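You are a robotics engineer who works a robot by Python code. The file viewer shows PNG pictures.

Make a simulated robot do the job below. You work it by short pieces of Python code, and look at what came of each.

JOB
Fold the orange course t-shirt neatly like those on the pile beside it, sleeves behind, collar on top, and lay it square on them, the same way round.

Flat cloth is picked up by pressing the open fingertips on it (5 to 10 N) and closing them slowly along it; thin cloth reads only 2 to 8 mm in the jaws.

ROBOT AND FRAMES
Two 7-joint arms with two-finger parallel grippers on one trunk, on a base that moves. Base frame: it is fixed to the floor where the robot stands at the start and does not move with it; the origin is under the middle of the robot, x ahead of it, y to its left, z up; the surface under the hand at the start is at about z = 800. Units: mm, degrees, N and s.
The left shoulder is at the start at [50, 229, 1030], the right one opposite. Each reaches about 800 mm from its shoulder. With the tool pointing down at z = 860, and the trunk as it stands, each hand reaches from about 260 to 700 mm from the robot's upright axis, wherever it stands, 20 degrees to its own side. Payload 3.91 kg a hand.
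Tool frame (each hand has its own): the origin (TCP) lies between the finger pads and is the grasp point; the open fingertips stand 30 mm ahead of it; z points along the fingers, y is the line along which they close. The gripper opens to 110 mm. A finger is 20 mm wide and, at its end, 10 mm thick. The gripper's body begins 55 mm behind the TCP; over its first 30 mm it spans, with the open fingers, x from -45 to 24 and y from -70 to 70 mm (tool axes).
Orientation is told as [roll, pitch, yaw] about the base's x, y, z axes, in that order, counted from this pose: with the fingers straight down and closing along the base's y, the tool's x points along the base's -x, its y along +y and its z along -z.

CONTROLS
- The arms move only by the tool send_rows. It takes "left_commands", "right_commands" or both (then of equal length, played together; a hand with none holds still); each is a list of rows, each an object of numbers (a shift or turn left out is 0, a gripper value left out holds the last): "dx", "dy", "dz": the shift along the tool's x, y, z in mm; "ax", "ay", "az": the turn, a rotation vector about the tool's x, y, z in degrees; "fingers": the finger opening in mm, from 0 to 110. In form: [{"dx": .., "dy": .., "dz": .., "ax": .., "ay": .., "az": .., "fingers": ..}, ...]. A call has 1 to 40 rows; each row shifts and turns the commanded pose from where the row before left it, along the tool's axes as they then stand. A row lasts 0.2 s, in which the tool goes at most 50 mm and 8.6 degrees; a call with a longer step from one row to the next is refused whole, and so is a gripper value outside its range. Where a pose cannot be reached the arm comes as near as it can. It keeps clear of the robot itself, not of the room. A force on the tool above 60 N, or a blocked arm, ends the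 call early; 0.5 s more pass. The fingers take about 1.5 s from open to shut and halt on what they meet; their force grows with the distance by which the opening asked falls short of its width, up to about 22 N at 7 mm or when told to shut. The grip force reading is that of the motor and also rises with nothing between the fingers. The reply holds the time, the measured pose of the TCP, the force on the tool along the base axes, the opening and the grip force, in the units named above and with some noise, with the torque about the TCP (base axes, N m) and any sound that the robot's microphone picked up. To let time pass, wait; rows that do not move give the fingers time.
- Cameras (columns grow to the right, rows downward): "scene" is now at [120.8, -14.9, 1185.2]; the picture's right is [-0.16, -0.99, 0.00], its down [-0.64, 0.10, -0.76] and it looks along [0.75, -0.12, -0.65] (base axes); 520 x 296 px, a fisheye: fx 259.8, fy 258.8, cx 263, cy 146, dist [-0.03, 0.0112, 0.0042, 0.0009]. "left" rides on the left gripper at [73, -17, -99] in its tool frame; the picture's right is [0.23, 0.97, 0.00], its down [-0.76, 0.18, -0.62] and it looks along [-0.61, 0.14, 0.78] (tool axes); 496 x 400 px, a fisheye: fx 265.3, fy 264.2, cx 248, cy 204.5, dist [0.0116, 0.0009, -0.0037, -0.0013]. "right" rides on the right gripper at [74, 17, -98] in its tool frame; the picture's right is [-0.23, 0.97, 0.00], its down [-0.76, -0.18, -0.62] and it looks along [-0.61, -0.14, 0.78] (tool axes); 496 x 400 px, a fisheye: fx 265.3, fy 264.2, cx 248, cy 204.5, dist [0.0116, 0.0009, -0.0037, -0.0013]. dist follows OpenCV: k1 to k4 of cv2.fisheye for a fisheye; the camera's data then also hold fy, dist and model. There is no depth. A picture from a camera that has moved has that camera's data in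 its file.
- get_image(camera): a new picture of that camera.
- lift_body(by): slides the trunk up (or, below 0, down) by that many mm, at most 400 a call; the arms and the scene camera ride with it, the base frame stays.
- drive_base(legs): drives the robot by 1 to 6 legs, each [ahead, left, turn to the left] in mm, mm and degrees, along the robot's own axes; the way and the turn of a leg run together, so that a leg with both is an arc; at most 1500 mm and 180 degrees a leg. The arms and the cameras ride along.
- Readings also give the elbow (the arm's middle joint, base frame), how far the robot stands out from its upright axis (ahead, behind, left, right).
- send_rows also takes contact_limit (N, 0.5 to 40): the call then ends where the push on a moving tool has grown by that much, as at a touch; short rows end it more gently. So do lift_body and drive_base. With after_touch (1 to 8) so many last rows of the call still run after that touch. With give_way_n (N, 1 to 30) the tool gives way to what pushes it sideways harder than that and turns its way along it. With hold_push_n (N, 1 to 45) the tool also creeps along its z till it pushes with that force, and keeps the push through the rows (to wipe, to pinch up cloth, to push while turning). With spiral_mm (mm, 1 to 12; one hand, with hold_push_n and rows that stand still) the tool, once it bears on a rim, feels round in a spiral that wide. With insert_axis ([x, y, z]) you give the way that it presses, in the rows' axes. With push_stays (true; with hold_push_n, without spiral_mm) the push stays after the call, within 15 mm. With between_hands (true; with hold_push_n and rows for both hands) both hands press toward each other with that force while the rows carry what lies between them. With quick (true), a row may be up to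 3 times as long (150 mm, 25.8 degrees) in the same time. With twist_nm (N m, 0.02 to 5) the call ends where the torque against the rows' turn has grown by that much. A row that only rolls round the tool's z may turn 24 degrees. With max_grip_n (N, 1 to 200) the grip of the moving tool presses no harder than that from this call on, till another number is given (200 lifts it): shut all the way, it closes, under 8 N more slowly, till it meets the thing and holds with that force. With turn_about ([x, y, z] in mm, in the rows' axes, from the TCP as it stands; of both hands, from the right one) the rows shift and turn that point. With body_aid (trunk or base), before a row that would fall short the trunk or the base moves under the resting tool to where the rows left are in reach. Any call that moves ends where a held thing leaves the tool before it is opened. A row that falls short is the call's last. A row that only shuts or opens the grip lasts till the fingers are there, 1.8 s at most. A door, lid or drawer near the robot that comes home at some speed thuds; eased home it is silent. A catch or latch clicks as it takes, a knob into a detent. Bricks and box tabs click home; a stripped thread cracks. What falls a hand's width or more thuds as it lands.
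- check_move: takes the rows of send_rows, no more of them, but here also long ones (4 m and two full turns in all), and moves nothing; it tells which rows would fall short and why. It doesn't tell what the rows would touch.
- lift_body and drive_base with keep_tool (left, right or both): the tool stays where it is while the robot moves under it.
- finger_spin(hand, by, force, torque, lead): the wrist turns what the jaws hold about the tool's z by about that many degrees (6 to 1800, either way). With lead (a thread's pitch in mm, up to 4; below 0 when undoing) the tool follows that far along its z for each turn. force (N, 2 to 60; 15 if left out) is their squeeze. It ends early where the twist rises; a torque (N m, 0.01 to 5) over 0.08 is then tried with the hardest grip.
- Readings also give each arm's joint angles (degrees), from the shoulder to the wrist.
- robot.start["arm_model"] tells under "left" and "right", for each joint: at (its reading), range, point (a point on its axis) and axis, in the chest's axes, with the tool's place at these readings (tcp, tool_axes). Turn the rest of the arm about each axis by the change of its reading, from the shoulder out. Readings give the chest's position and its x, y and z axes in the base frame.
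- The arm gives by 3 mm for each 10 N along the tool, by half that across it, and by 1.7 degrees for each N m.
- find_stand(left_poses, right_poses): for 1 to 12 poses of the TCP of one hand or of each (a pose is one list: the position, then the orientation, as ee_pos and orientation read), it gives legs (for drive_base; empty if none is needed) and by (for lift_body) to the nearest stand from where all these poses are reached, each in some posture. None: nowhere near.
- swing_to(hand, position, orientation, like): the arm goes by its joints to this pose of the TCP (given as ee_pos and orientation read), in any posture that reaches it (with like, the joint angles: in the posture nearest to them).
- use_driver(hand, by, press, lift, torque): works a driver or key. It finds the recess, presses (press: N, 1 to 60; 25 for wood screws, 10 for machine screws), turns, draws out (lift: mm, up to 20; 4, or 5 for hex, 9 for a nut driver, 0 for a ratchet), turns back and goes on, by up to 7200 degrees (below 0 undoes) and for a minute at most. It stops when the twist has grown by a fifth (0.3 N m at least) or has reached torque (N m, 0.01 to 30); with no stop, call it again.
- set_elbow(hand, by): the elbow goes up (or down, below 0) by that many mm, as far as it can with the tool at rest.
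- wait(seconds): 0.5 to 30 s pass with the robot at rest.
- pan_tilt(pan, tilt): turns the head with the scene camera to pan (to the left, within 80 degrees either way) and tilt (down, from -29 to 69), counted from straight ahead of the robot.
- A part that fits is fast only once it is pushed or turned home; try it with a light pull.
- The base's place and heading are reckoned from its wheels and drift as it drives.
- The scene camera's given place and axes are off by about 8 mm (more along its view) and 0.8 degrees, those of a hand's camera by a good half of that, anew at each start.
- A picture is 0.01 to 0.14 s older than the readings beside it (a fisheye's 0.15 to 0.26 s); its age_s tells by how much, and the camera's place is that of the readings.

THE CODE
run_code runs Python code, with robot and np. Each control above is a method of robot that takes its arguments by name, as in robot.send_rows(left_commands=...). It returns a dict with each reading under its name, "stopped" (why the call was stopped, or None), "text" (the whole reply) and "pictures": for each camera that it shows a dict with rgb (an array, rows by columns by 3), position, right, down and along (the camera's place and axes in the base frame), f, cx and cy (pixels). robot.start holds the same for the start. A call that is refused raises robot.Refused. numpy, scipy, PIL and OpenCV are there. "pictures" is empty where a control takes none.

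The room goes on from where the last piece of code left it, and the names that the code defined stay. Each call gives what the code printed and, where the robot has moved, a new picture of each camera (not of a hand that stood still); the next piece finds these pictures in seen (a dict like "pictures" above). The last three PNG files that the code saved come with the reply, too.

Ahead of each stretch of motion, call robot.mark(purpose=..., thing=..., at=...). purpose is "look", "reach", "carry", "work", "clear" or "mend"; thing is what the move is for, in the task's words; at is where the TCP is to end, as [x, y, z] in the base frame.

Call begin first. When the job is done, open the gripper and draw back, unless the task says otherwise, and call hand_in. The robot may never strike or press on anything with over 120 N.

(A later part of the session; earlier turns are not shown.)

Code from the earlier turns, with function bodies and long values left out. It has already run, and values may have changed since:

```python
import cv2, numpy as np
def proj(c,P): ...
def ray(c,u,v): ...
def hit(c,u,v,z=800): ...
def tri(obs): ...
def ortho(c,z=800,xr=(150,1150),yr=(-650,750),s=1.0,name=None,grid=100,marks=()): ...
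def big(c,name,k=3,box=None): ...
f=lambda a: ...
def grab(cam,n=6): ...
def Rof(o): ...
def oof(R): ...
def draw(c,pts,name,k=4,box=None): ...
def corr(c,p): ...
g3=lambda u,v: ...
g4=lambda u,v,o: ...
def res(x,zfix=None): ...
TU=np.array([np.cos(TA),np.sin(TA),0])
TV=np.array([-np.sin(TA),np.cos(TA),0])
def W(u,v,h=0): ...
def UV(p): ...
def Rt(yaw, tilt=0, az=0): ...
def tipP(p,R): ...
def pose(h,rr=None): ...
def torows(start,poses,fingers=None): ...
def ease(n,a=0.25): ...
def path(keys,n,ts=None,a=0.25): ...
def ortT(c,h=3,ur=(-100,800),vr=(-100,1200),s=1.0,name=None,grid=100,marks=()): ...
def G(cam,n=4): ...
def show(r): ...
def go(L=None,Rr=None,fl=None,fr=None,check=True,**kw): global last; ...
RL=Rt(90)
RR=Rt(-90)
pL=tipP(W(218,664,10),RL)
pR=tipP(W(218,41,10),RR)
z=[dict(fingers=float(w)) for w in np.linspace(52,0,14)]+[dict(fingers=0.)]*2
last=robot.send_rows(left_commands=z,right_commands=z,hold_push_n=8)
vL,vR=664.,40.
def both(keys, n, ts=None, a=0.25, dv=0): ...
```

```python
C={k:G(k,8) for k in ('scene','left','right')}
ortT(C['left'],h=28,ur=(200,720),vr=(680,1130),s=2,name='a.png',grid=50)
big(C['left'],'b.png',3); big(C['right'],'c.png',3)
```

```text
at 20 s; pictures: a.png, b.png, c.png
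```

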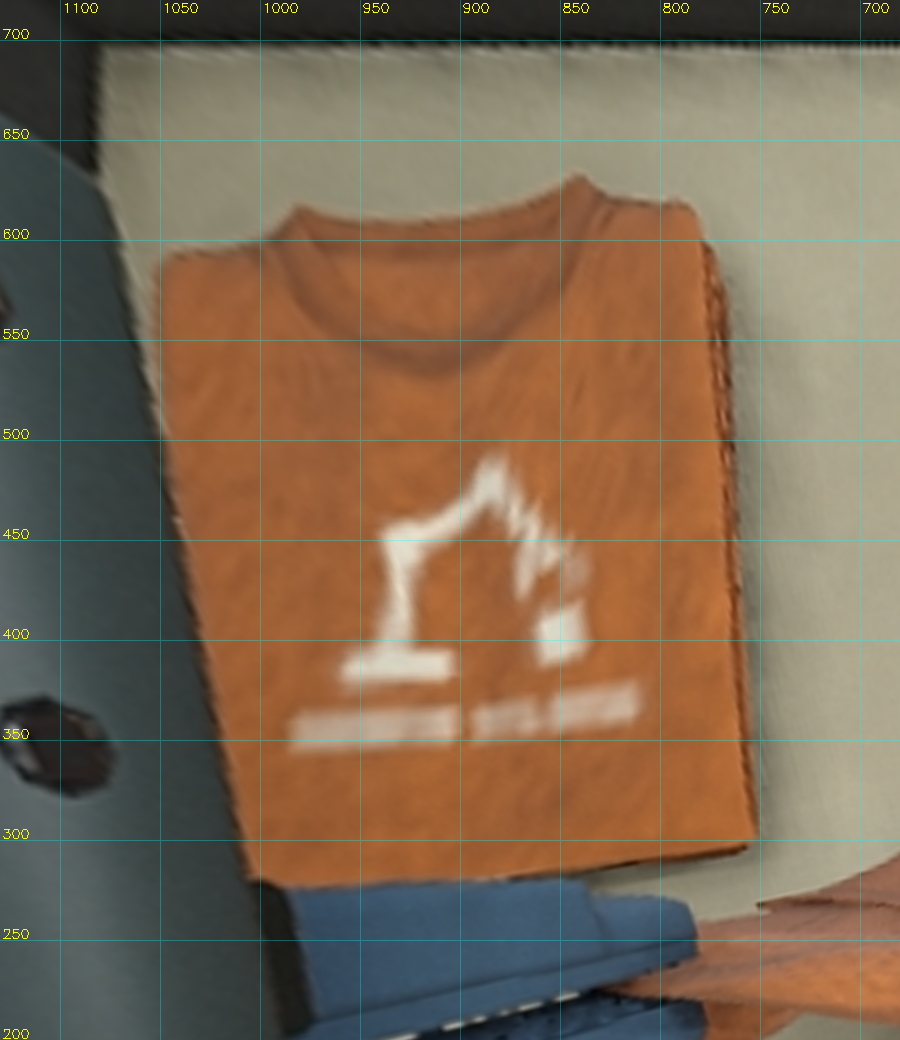

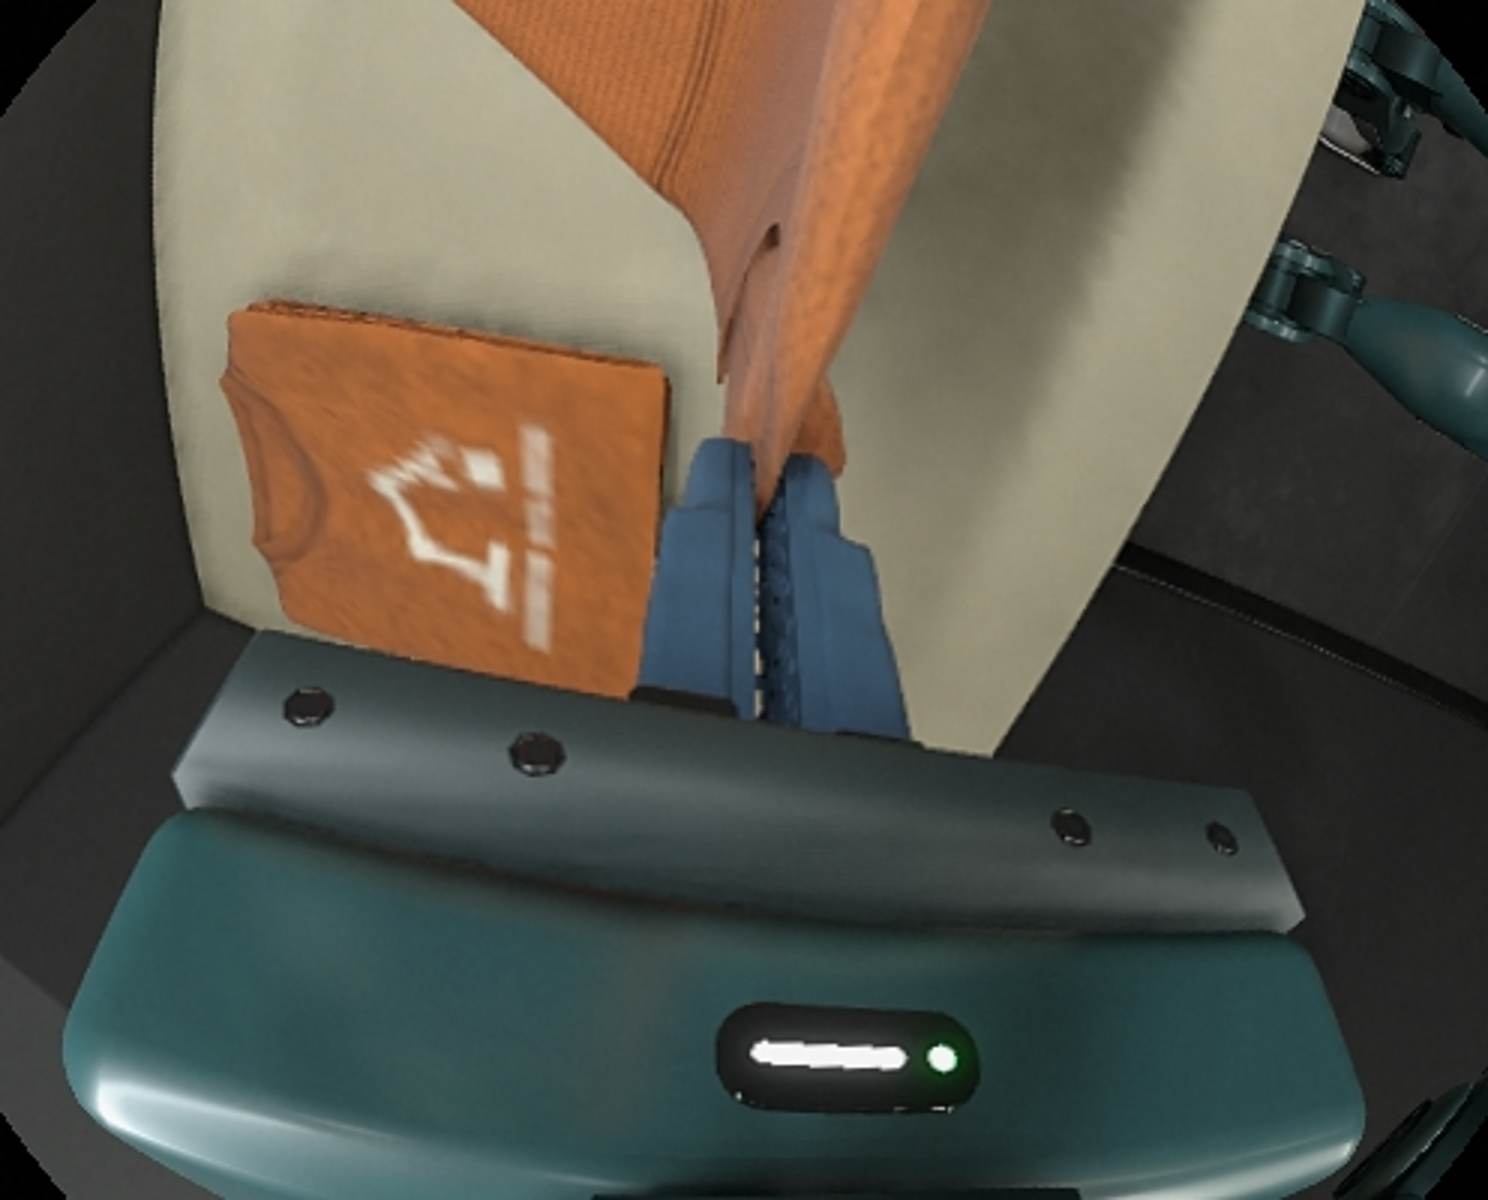

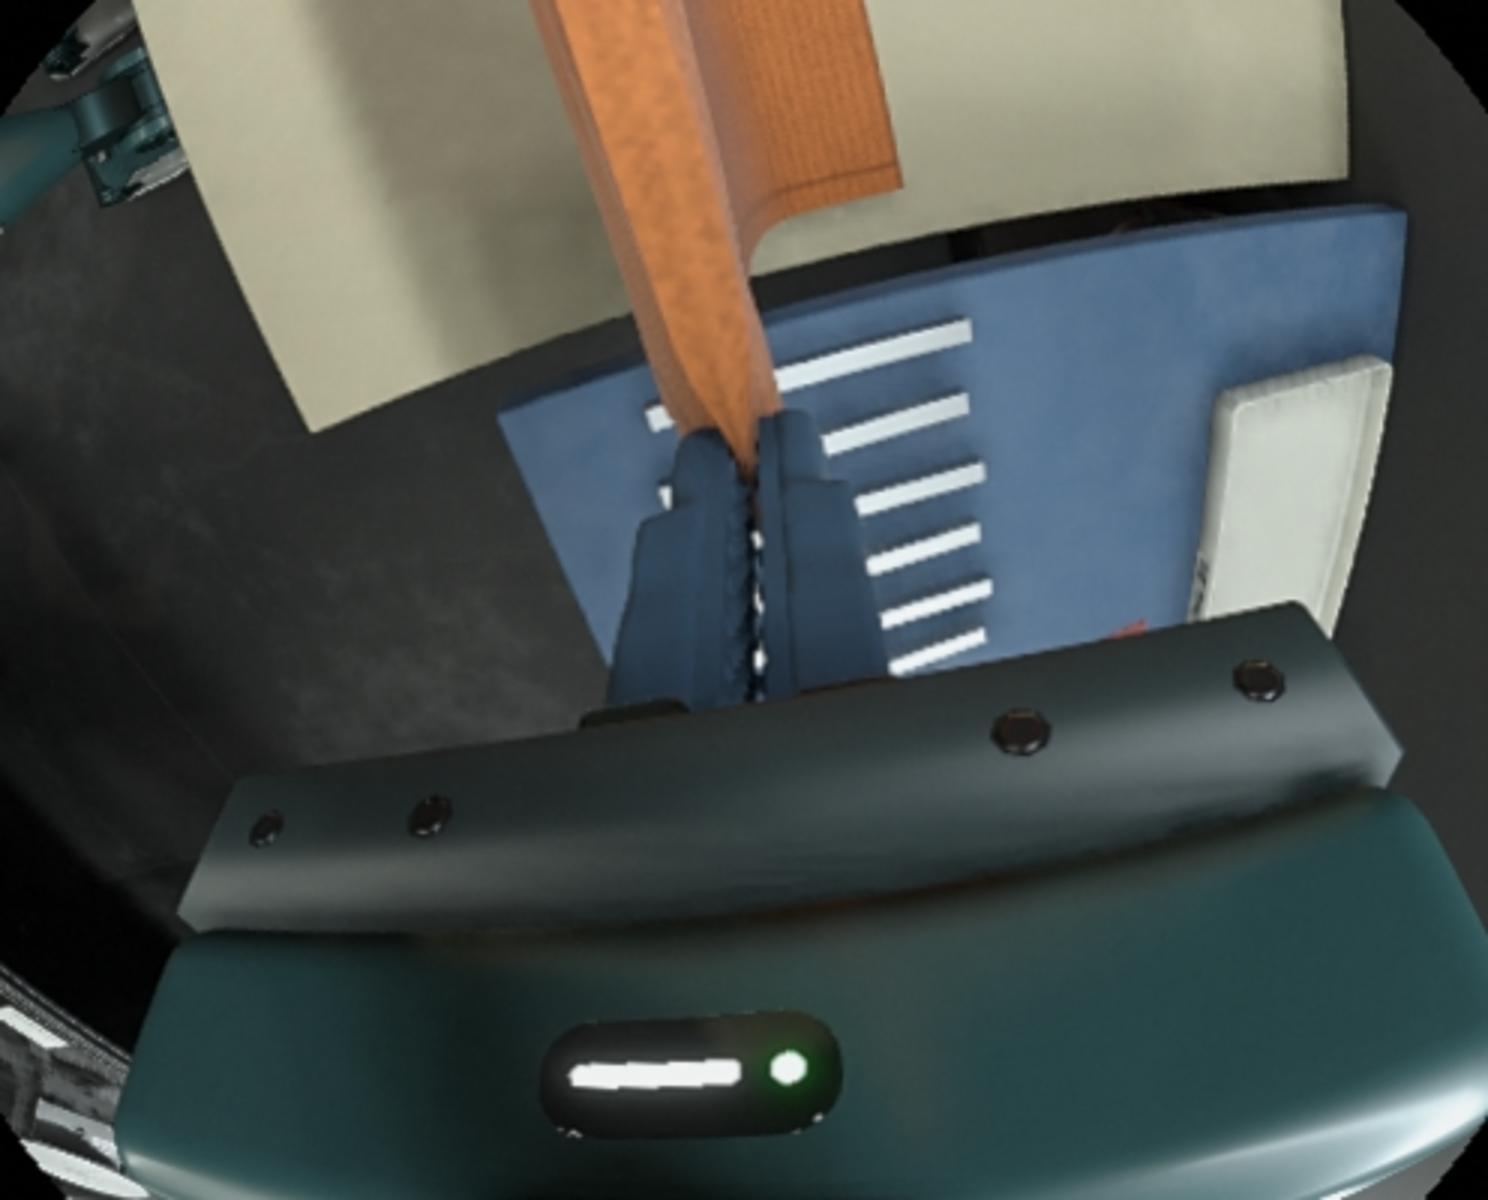

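```python
robot.mark(purpose='work',thing='lift the orange t-shirt clear of the table',at=list(W(40,vL,530)))
go(*both([(140,440,28),(35,505,38)],18))
big(G('scene'),'a.png',3)
```

```text
t 24.5 stopped None
left tip uvh [ 35.6  663.25 504.6 ] ori [-37.8, -0.3, 87.1] F [0.3, -0.4, -0.2] w 3.9 gf 22.0 J [156.0, 34.5, -94.2, 77.3, -68.4, 105.4, -47.3] elb [160.1, 387.9, 1272.9]
right tip uvh [ 34.67  40.23 504.23] ori [37.6, -0.3, -93.0] F [1.0, 1.2, -0.9] w 3.4 gf 22.6 J [162.5, 55.5, -99.1, 69.9, -80.2, 115.8, -73.2] elb [110.8, -472.9, 1211.9]
base [-0.7, -0.3, -0.0] out [420.0, 300.0, 450.0, 540.0] chest [0.0, -0.1, 1030.2]
["left joints allow a turn about the tool's z of: [120.0, -220.0]", "right joints allow a turn about the tool's z of: [240.0, -100.0]"]
at 27 s; pictures: scene, right, left, a.png
```

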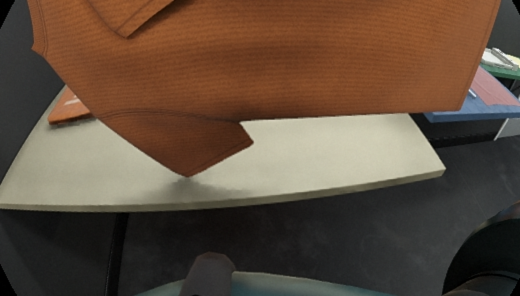

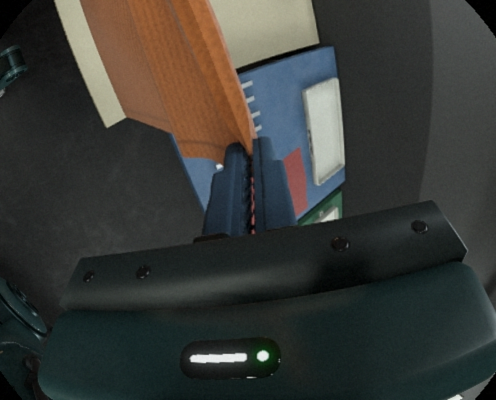

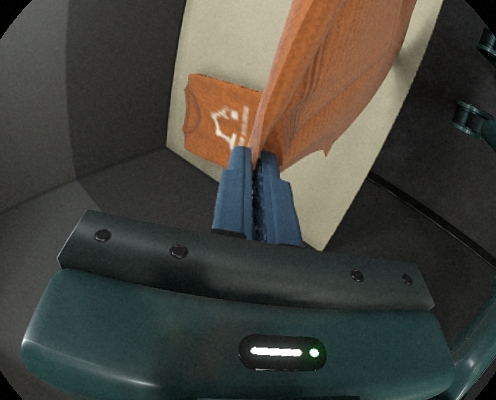

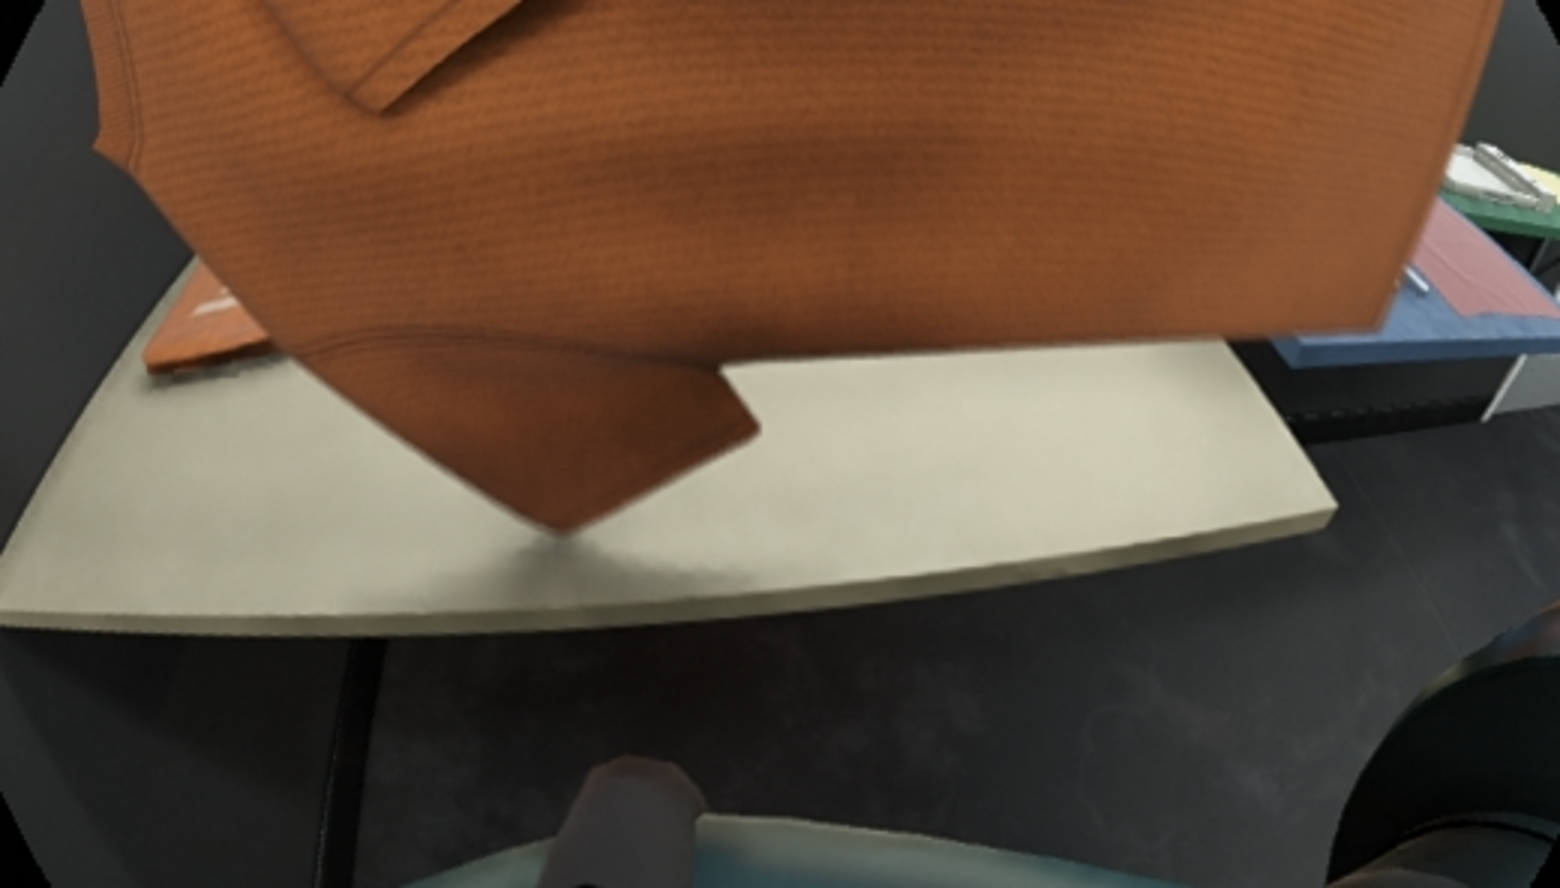

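```python
E={k:G(k,3) for k in ('scene','left','right')}
big(E['scene'],'a.png',3); big(E['left'],'b.png',4,box=(230,0,496,260))
for h in (0,10,20,30): print(h,UV(hit(E['scene'],*g3(563,537),800+h)))
```

```text
0 [ 50.16 548.18   0.  ]
10 [ 42.22 545.25  10.  ]
20 [ 34.28 542.33  20.  ]
30 [ 26.33 539.4   30.  ]
at 27 s; pictures: a.png, b.png
```

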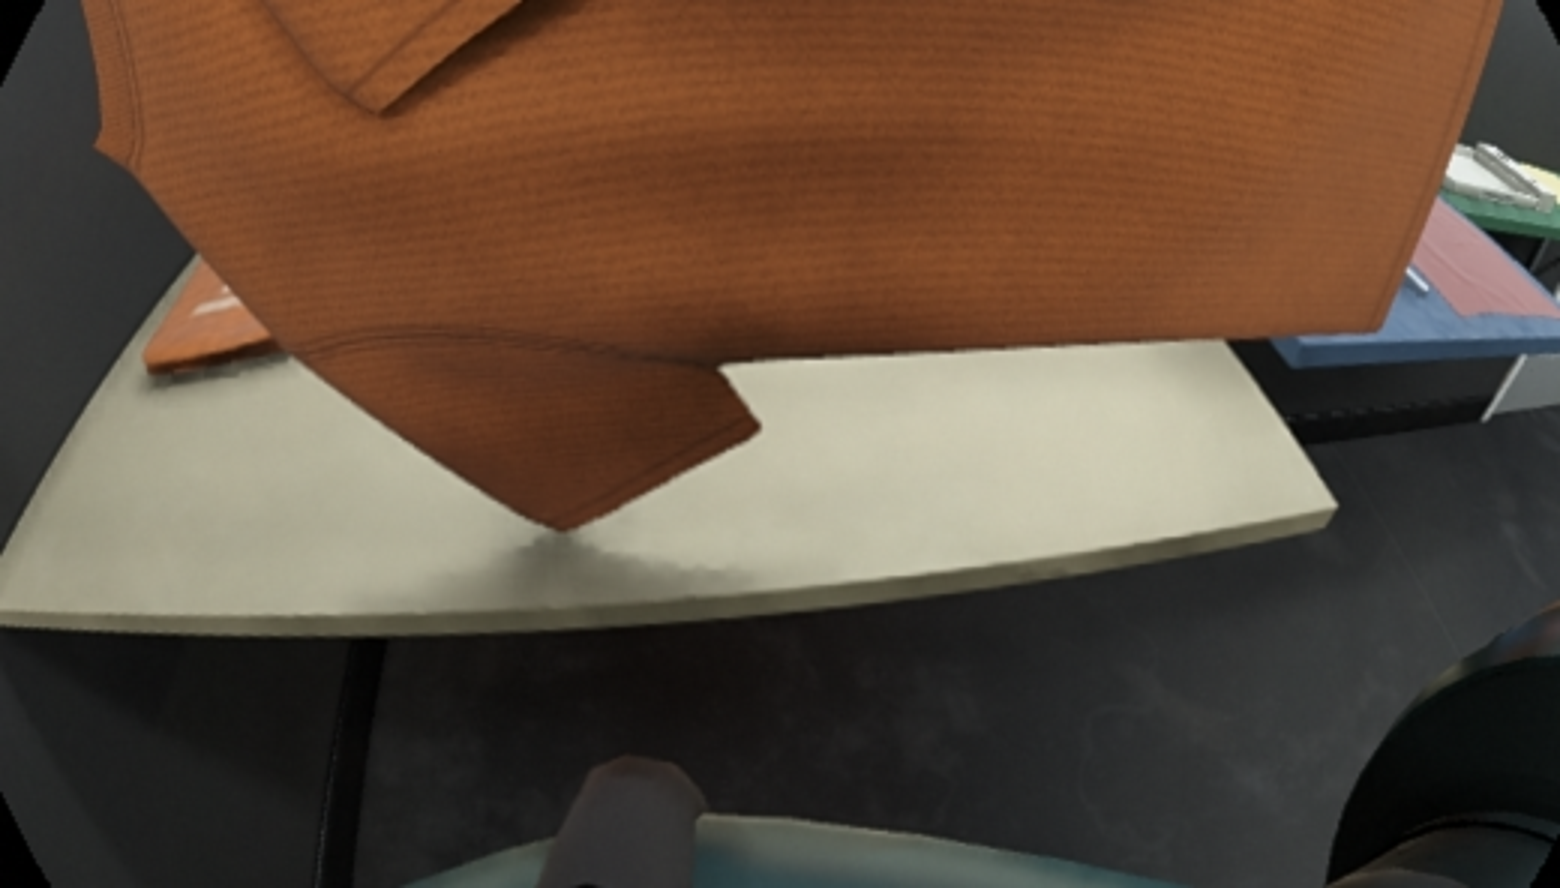

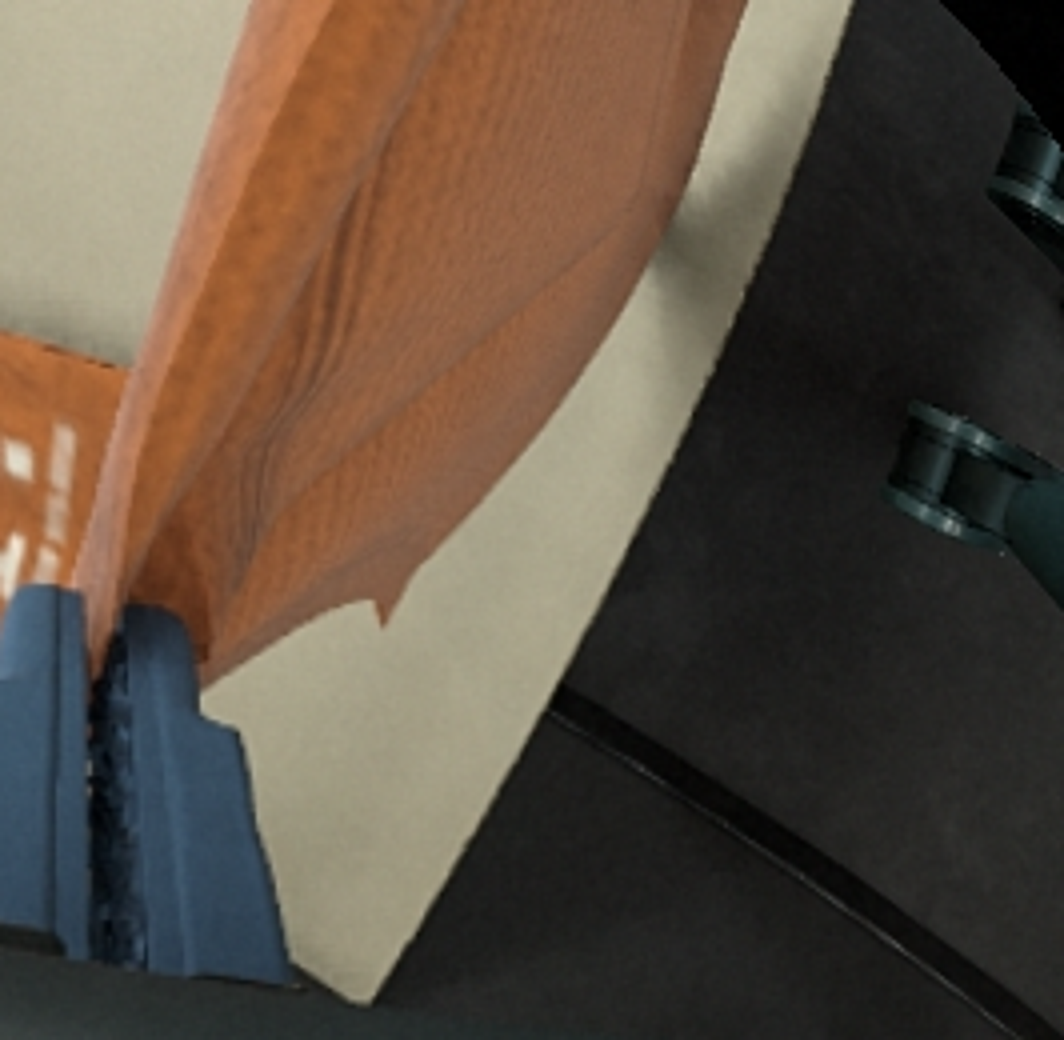

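```python
def hitv(c,u,v,vv):
    d=ray(c,u,v); p=c['position']; t=(vv-UV(p)[1])/(d@TV); return UV(p+t*d)
def hitu(c,u,v,uu):
    d=ray(c,u,v); p=c['position']; t=(uu-UV(p)[0])/(d@TU); return UV(p+t*d)
print('far hem corner',hitv(E['scene'],*g3(1383,329),24),hitv(E['right'],124,119,24))
for nm,q in (('far armpit',(720,366)),('far slv low',(762,428)),('tip',(562,532)),('far collar',(94,147)),('near tip',(381,113))):
    print(nm,hitu(E['scene'],*g3(*q),35),hitu(E['scene'],*g3(*q),45))
big(E['right'],'a.png',4,box=(0,0,300,220))
```

```text
far hem corner [ 27.    24.   145.94] [ 26.17  24.   161.21]
far armpit [ 35.   439.76 138.85] [ 45.   439.82 130.48]
far slv low [ 35.   421.17  95.01] [ 45.   420.57  85.09]
tip [ 35.   542.07  23.9 ] [ 45.   545.74  11.47]
far collar [ 35.   715.97 310.03] [ 45.   725.76 307.69]
near tip [ 35.   565.14 286.64] [ 45.   569.62 283.48]
at 27 s; pictures: a.png
```

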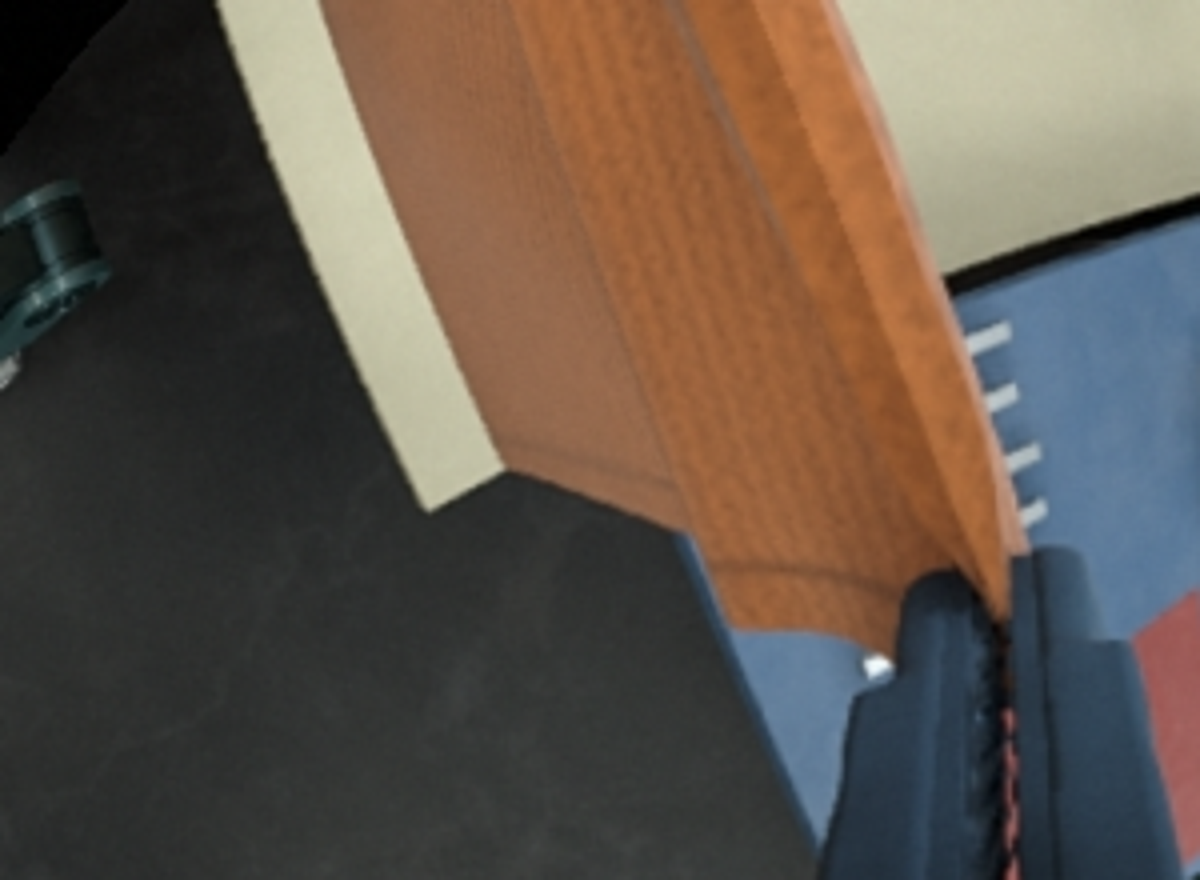

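```python
robot.mark(purpose='work',thing='lay the far sleeve and side of the orange t-shirt under',at=list(W(320,vL,280)))
go(*both([(90,484,39),(165,428,41),(340,255,45)],26))
F={k:G(k,3) for k in ('scene','left','right')}
big(F['scene'],'a.png',3)
ortT(F['scene'],h=3,ur=(-50,500),vr=(-50,850),s=1.5,name='b.png',grid=50)
```

```text
t 32.2 stopped None
left tip uvh [340.05 663.17 256.59] ori [-45.0, 0.2, 86.7] F [0.3, -0.4, 0.2] w 3.9 gf 21.9 J [119.0, 25.2, -108.1, 63.1, -90.2, 59.8, -52.4] elb [305.1, 344.0, 1163.9]
right tip uvh [341.8   39.64 256.84] ori [45.4, 0.2, -93.2] F [1.1, 1.3, -0.9] w 3.4 gf 20.9 J [119.7, 50.8, -106.6, 59.8, -86.4, 60.5, -77.6] elb [235.9, -456.9, 1128.9]
base [-0.7, -0.3, -0.0] out [720.0, 300.0, 420.0, 520.0] chest [0.0, 0.0, 1029.9]
["left joints allow a turn about the tool's z of: [120.0, -220.0]", "right joints allow a turn about the tool's z of: [250.0, -90.0]"]
at 33 s; pictures: scene, right, left, a.png, b.png
```

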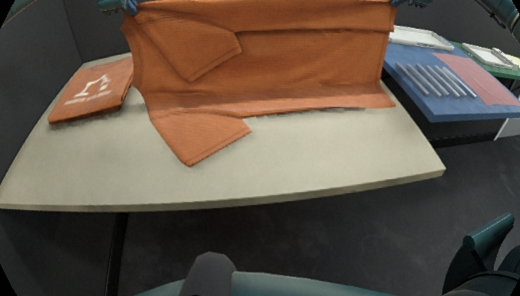

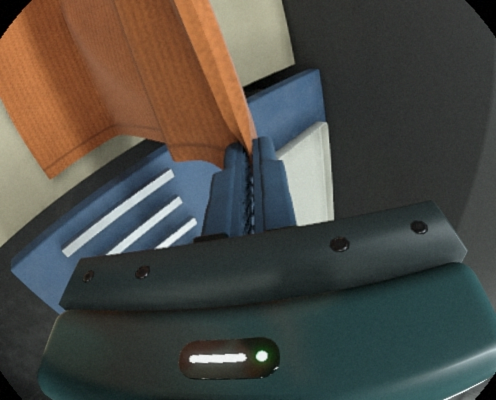

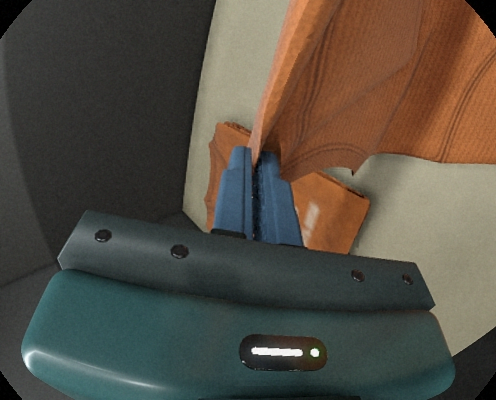

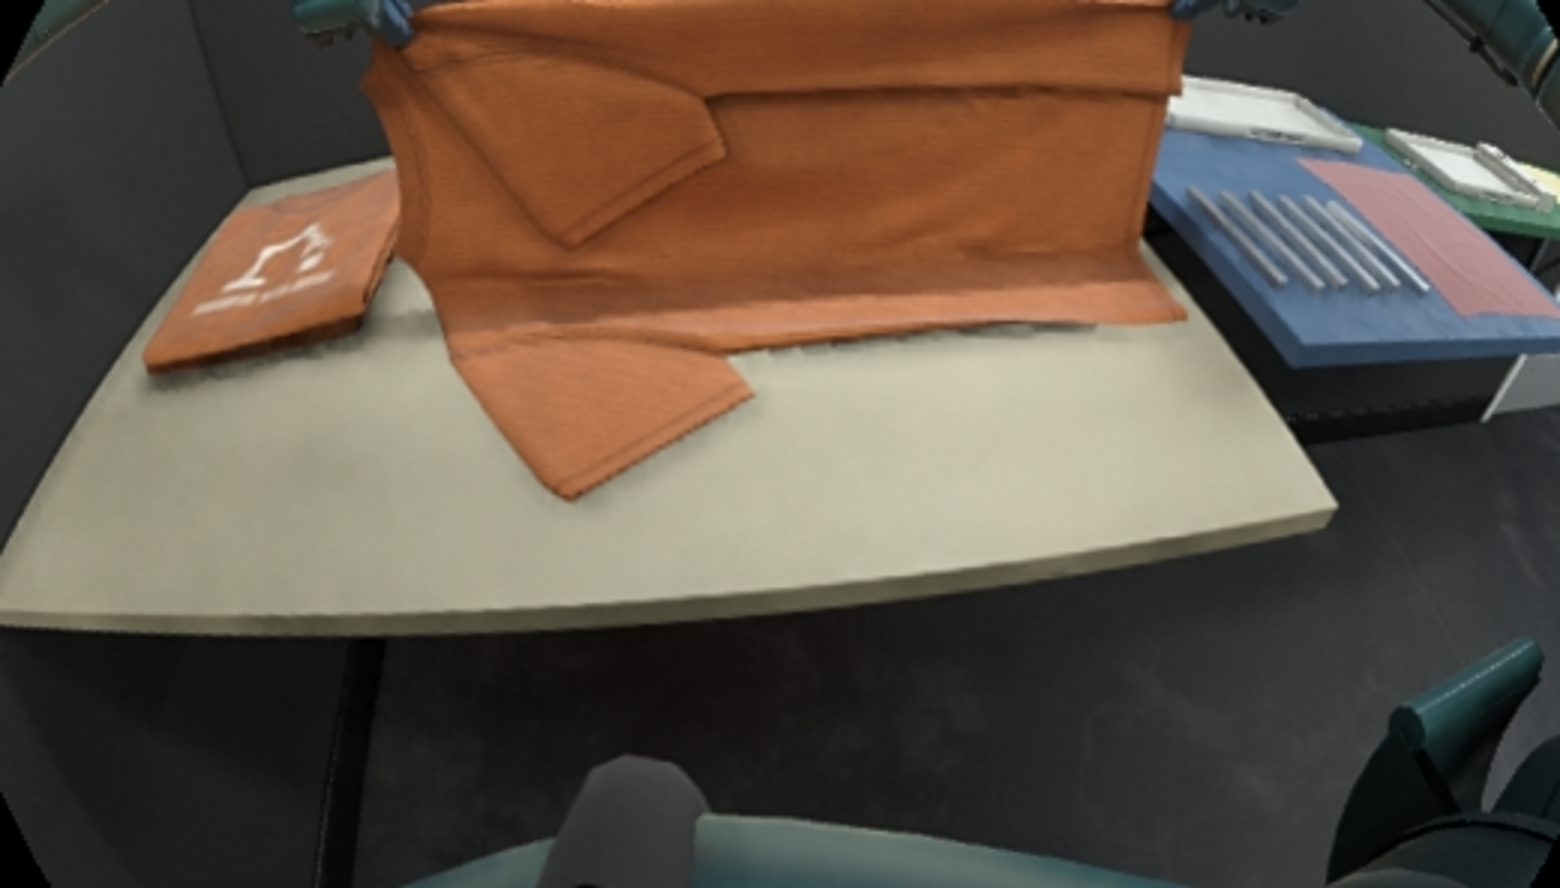

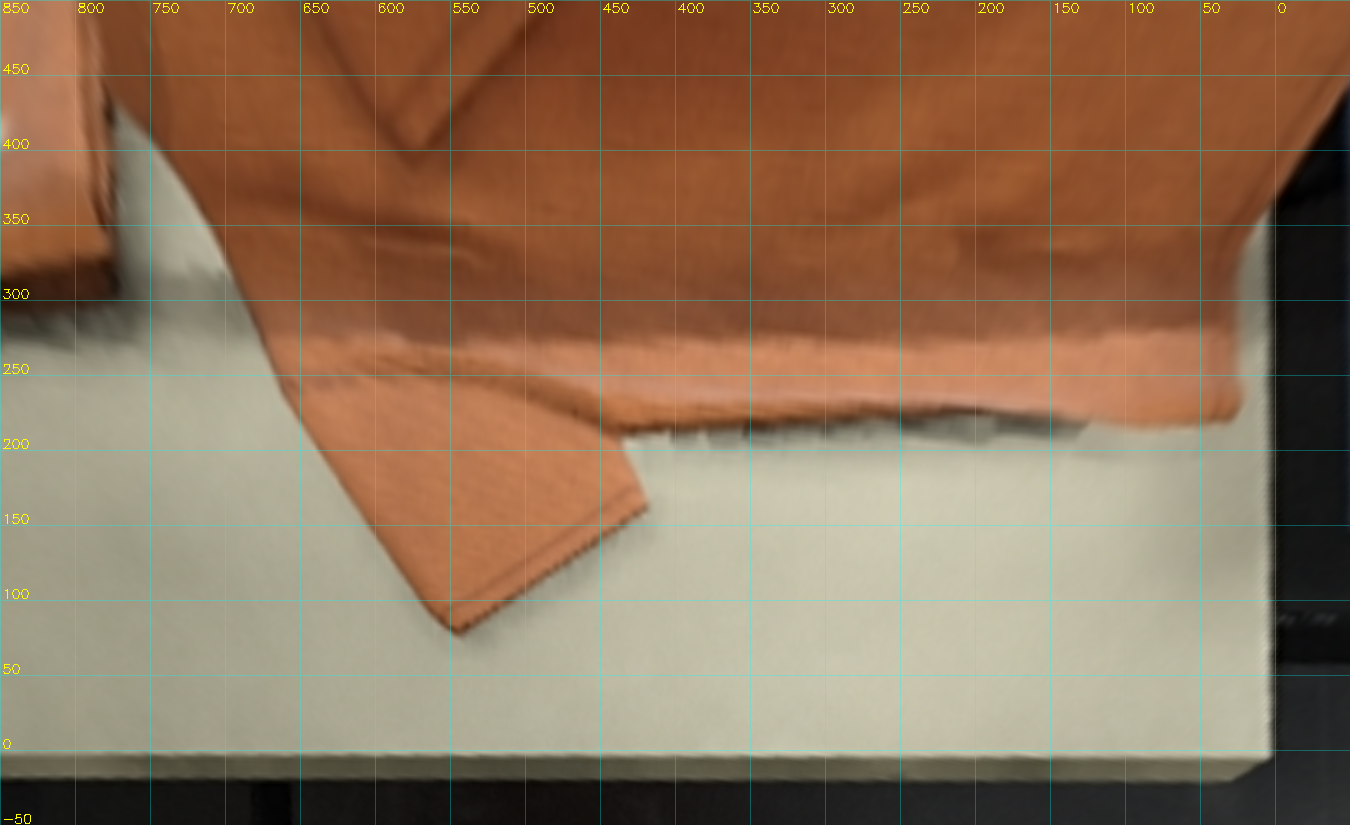

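```python
big(F['right'],'a.png',5,box=(0,0,270,220))
big(F['left'],'b.png',5,box=(240,0,496,220))
big(G('scene',8),'c.png',6,box=(130,70,410,180))
print(UV(hit(F['right'],52,179,803)))
```

```text
[230.54  25.07   3.  ]
at 33 s; pictures: a.png, b.png, c.png
```

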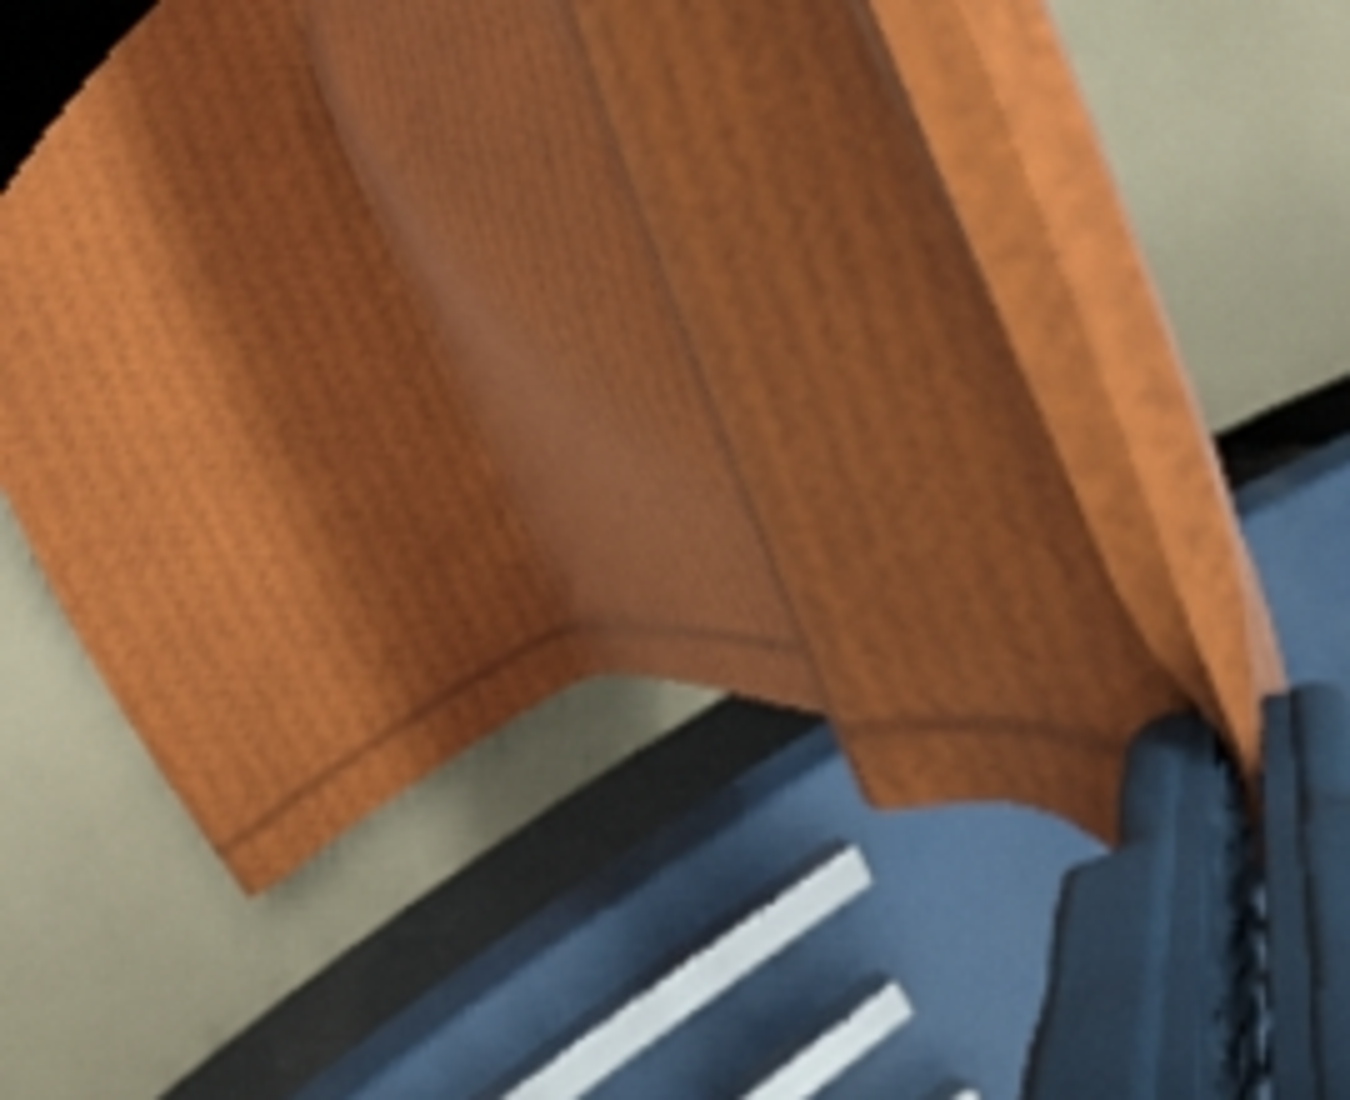

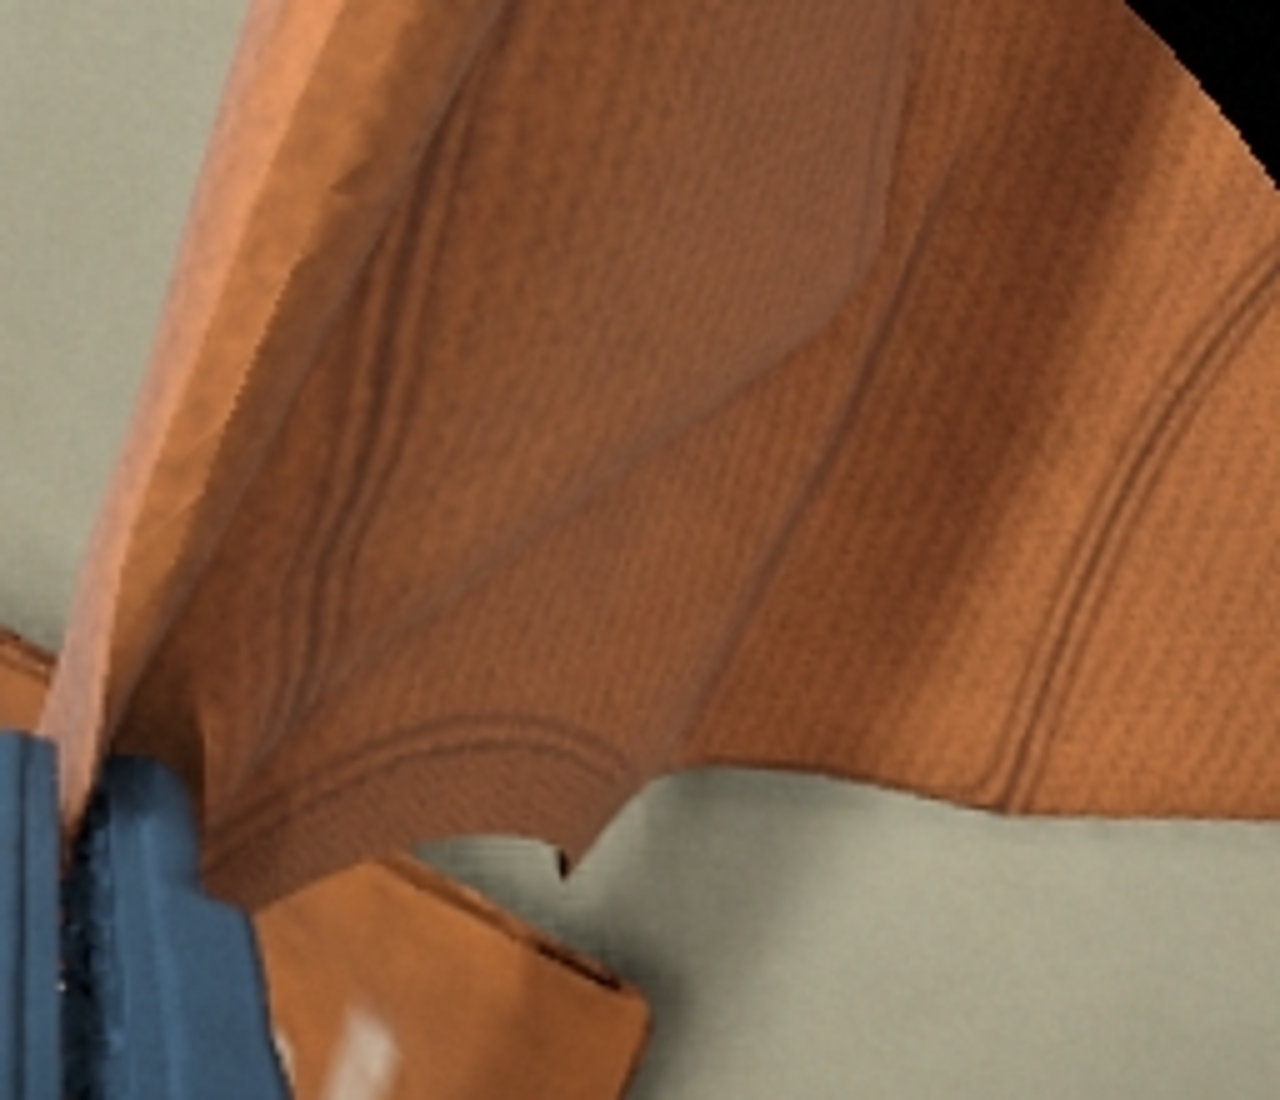

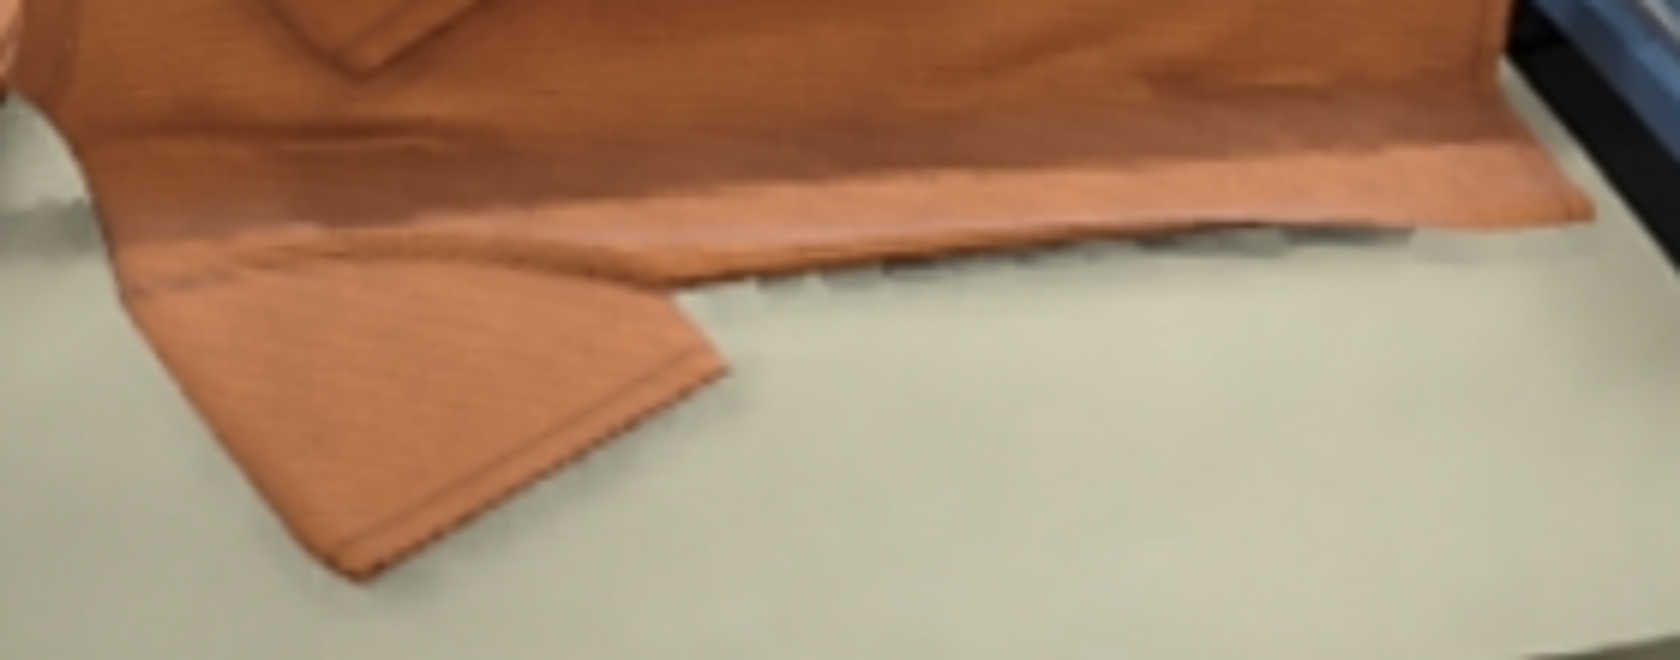

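```python
gk=lambda u,v,k,o=(0,0):np.array([(u+.5)/k-.5+o[0],(v+.5)/k-.5+o[1]])
for q in [(252,896),(400,787),(500,720),(600,675),(700,685),(825,713),(872,806),(1000,800),(1115,850)]:
    print(q,hitv(F['right'],*gk(*q,5),25))
for q in [(1594,217),(1560,160),(1502,75),(1505,20)]:
    print(q,hitv(F['scene'],*gk(*q,6,(130,70)),25))
print(tri([(F['right'],*gk(252,896,5)),(F['scene'],*gk(1594,217,6,(130,70)))]))
print(UV(tri([(F['right'],*gk(252,896,5)),(F['scene'],*gk(1594,217,6,(130,70)))])[0]))
print('shoulder',UV(tri([(F['left'],*gk(1012,812,5,(240,0))),(F['scene'],*gk(124,300,6,(130,70)))])[0]))
print('far collar tip',UV(tri([(F['left'],*gk(565,882,5,(240,0))),(F['scene'],*g3(392,255))])[0]))
```

```text
(252, 896) [227.77  25.    -5.16]
(400, 787) [277.28  25.    -9.4 ]
(500, 720) [310.54  25.   -11.11]
(600, 675) [337.75  25.     6.5 ]
(700, 685) [344.36  25.    66.96]
(825, 713) [346.48  25.   128.79]
(872, 806) [328.99  25.   177.18]
(1000, 800) [339.    25.   200.04]
(1115, 850) [337.06  25.   229.55]
(1594, 217) [224.58  25.     0.64]
(1560, 160) [262.05  25.     5.68]
(1502, 75) [327.51  25.    11.21]
(1505, 20) [337.65  25.    37.24]
(array([ 565.77, -453.92,  798.78]), [array([0. , 1.2]), array([-0.5, -0.1])])
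[227.28  24.59  -1.22]
shoulder [243.23 659.46  -0.01]
far collar tip [331.34 723.84  58.16]
at 33 s; pictures: none, as the robot has not moved
```

```python
def both2(kl,kr,n,ts=None,a=0.25):
    L=path([pose('left')]+[(tipP(W(u,vL,h),Rt(90,t)),Rt(90,t)) for u,h,t in kl],n,ts,a)
    R=path([pose('right')]+[(tipP(W(u,vR,h),Rt(-90,t)),Rt(-90,t)) for u,h,t in kr],n,ts,a)
    return L,R
robot.mark(purpose='work',thing='fold the front of the orange t-shirt back over its sleeves',at=list(tipP(W(61,vL,16),Rt(90,45))))
go(*both2([(285,219,45),(190,124,45)],[(296,219,45),(211,122,45)],16,ts=[0,.34,1]))
F={k:G(k,3) for k in ('scene','left','right')}
big(F['scene'],'a.png',5,box=(100,20,440,210))
```

```text
t 36.7 stopped None
left tip uvh [191.17 663.96 122.95] ori [-44.9, -0.1, 87.1] F [0.6, -0.4, 0.3] w 3.9 gf 21.9 J [120.9, 46.5, -118.2, 114.5, -117.3, 58.9, -14.5] elb [248.9, 441.9, 1138.0]
right tip uvh [210.95  40.41 121.71] ori [44.8, 0.2, -93.3] F [0.8, 1.2, -0.3] w 3.4 gf 22.1 J [119.6, 80.6, -114.2, 105.3, -107.3, 54.4, -56.0] elb [114.1, -532.1, 1056.9]
base [-0.7, -0.3, -0.0] out [580.0, 300.0, 510.0, 590.0] chest [0.0, -0.1, 1029.8]
["left joints allow a turn about the tool's z of: [170.0, -200.0]", "right joints allow a turn about the tool's z of: [220.0, -110.0]"]
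at 37 s; pictures: scene, right, left, a.png
```

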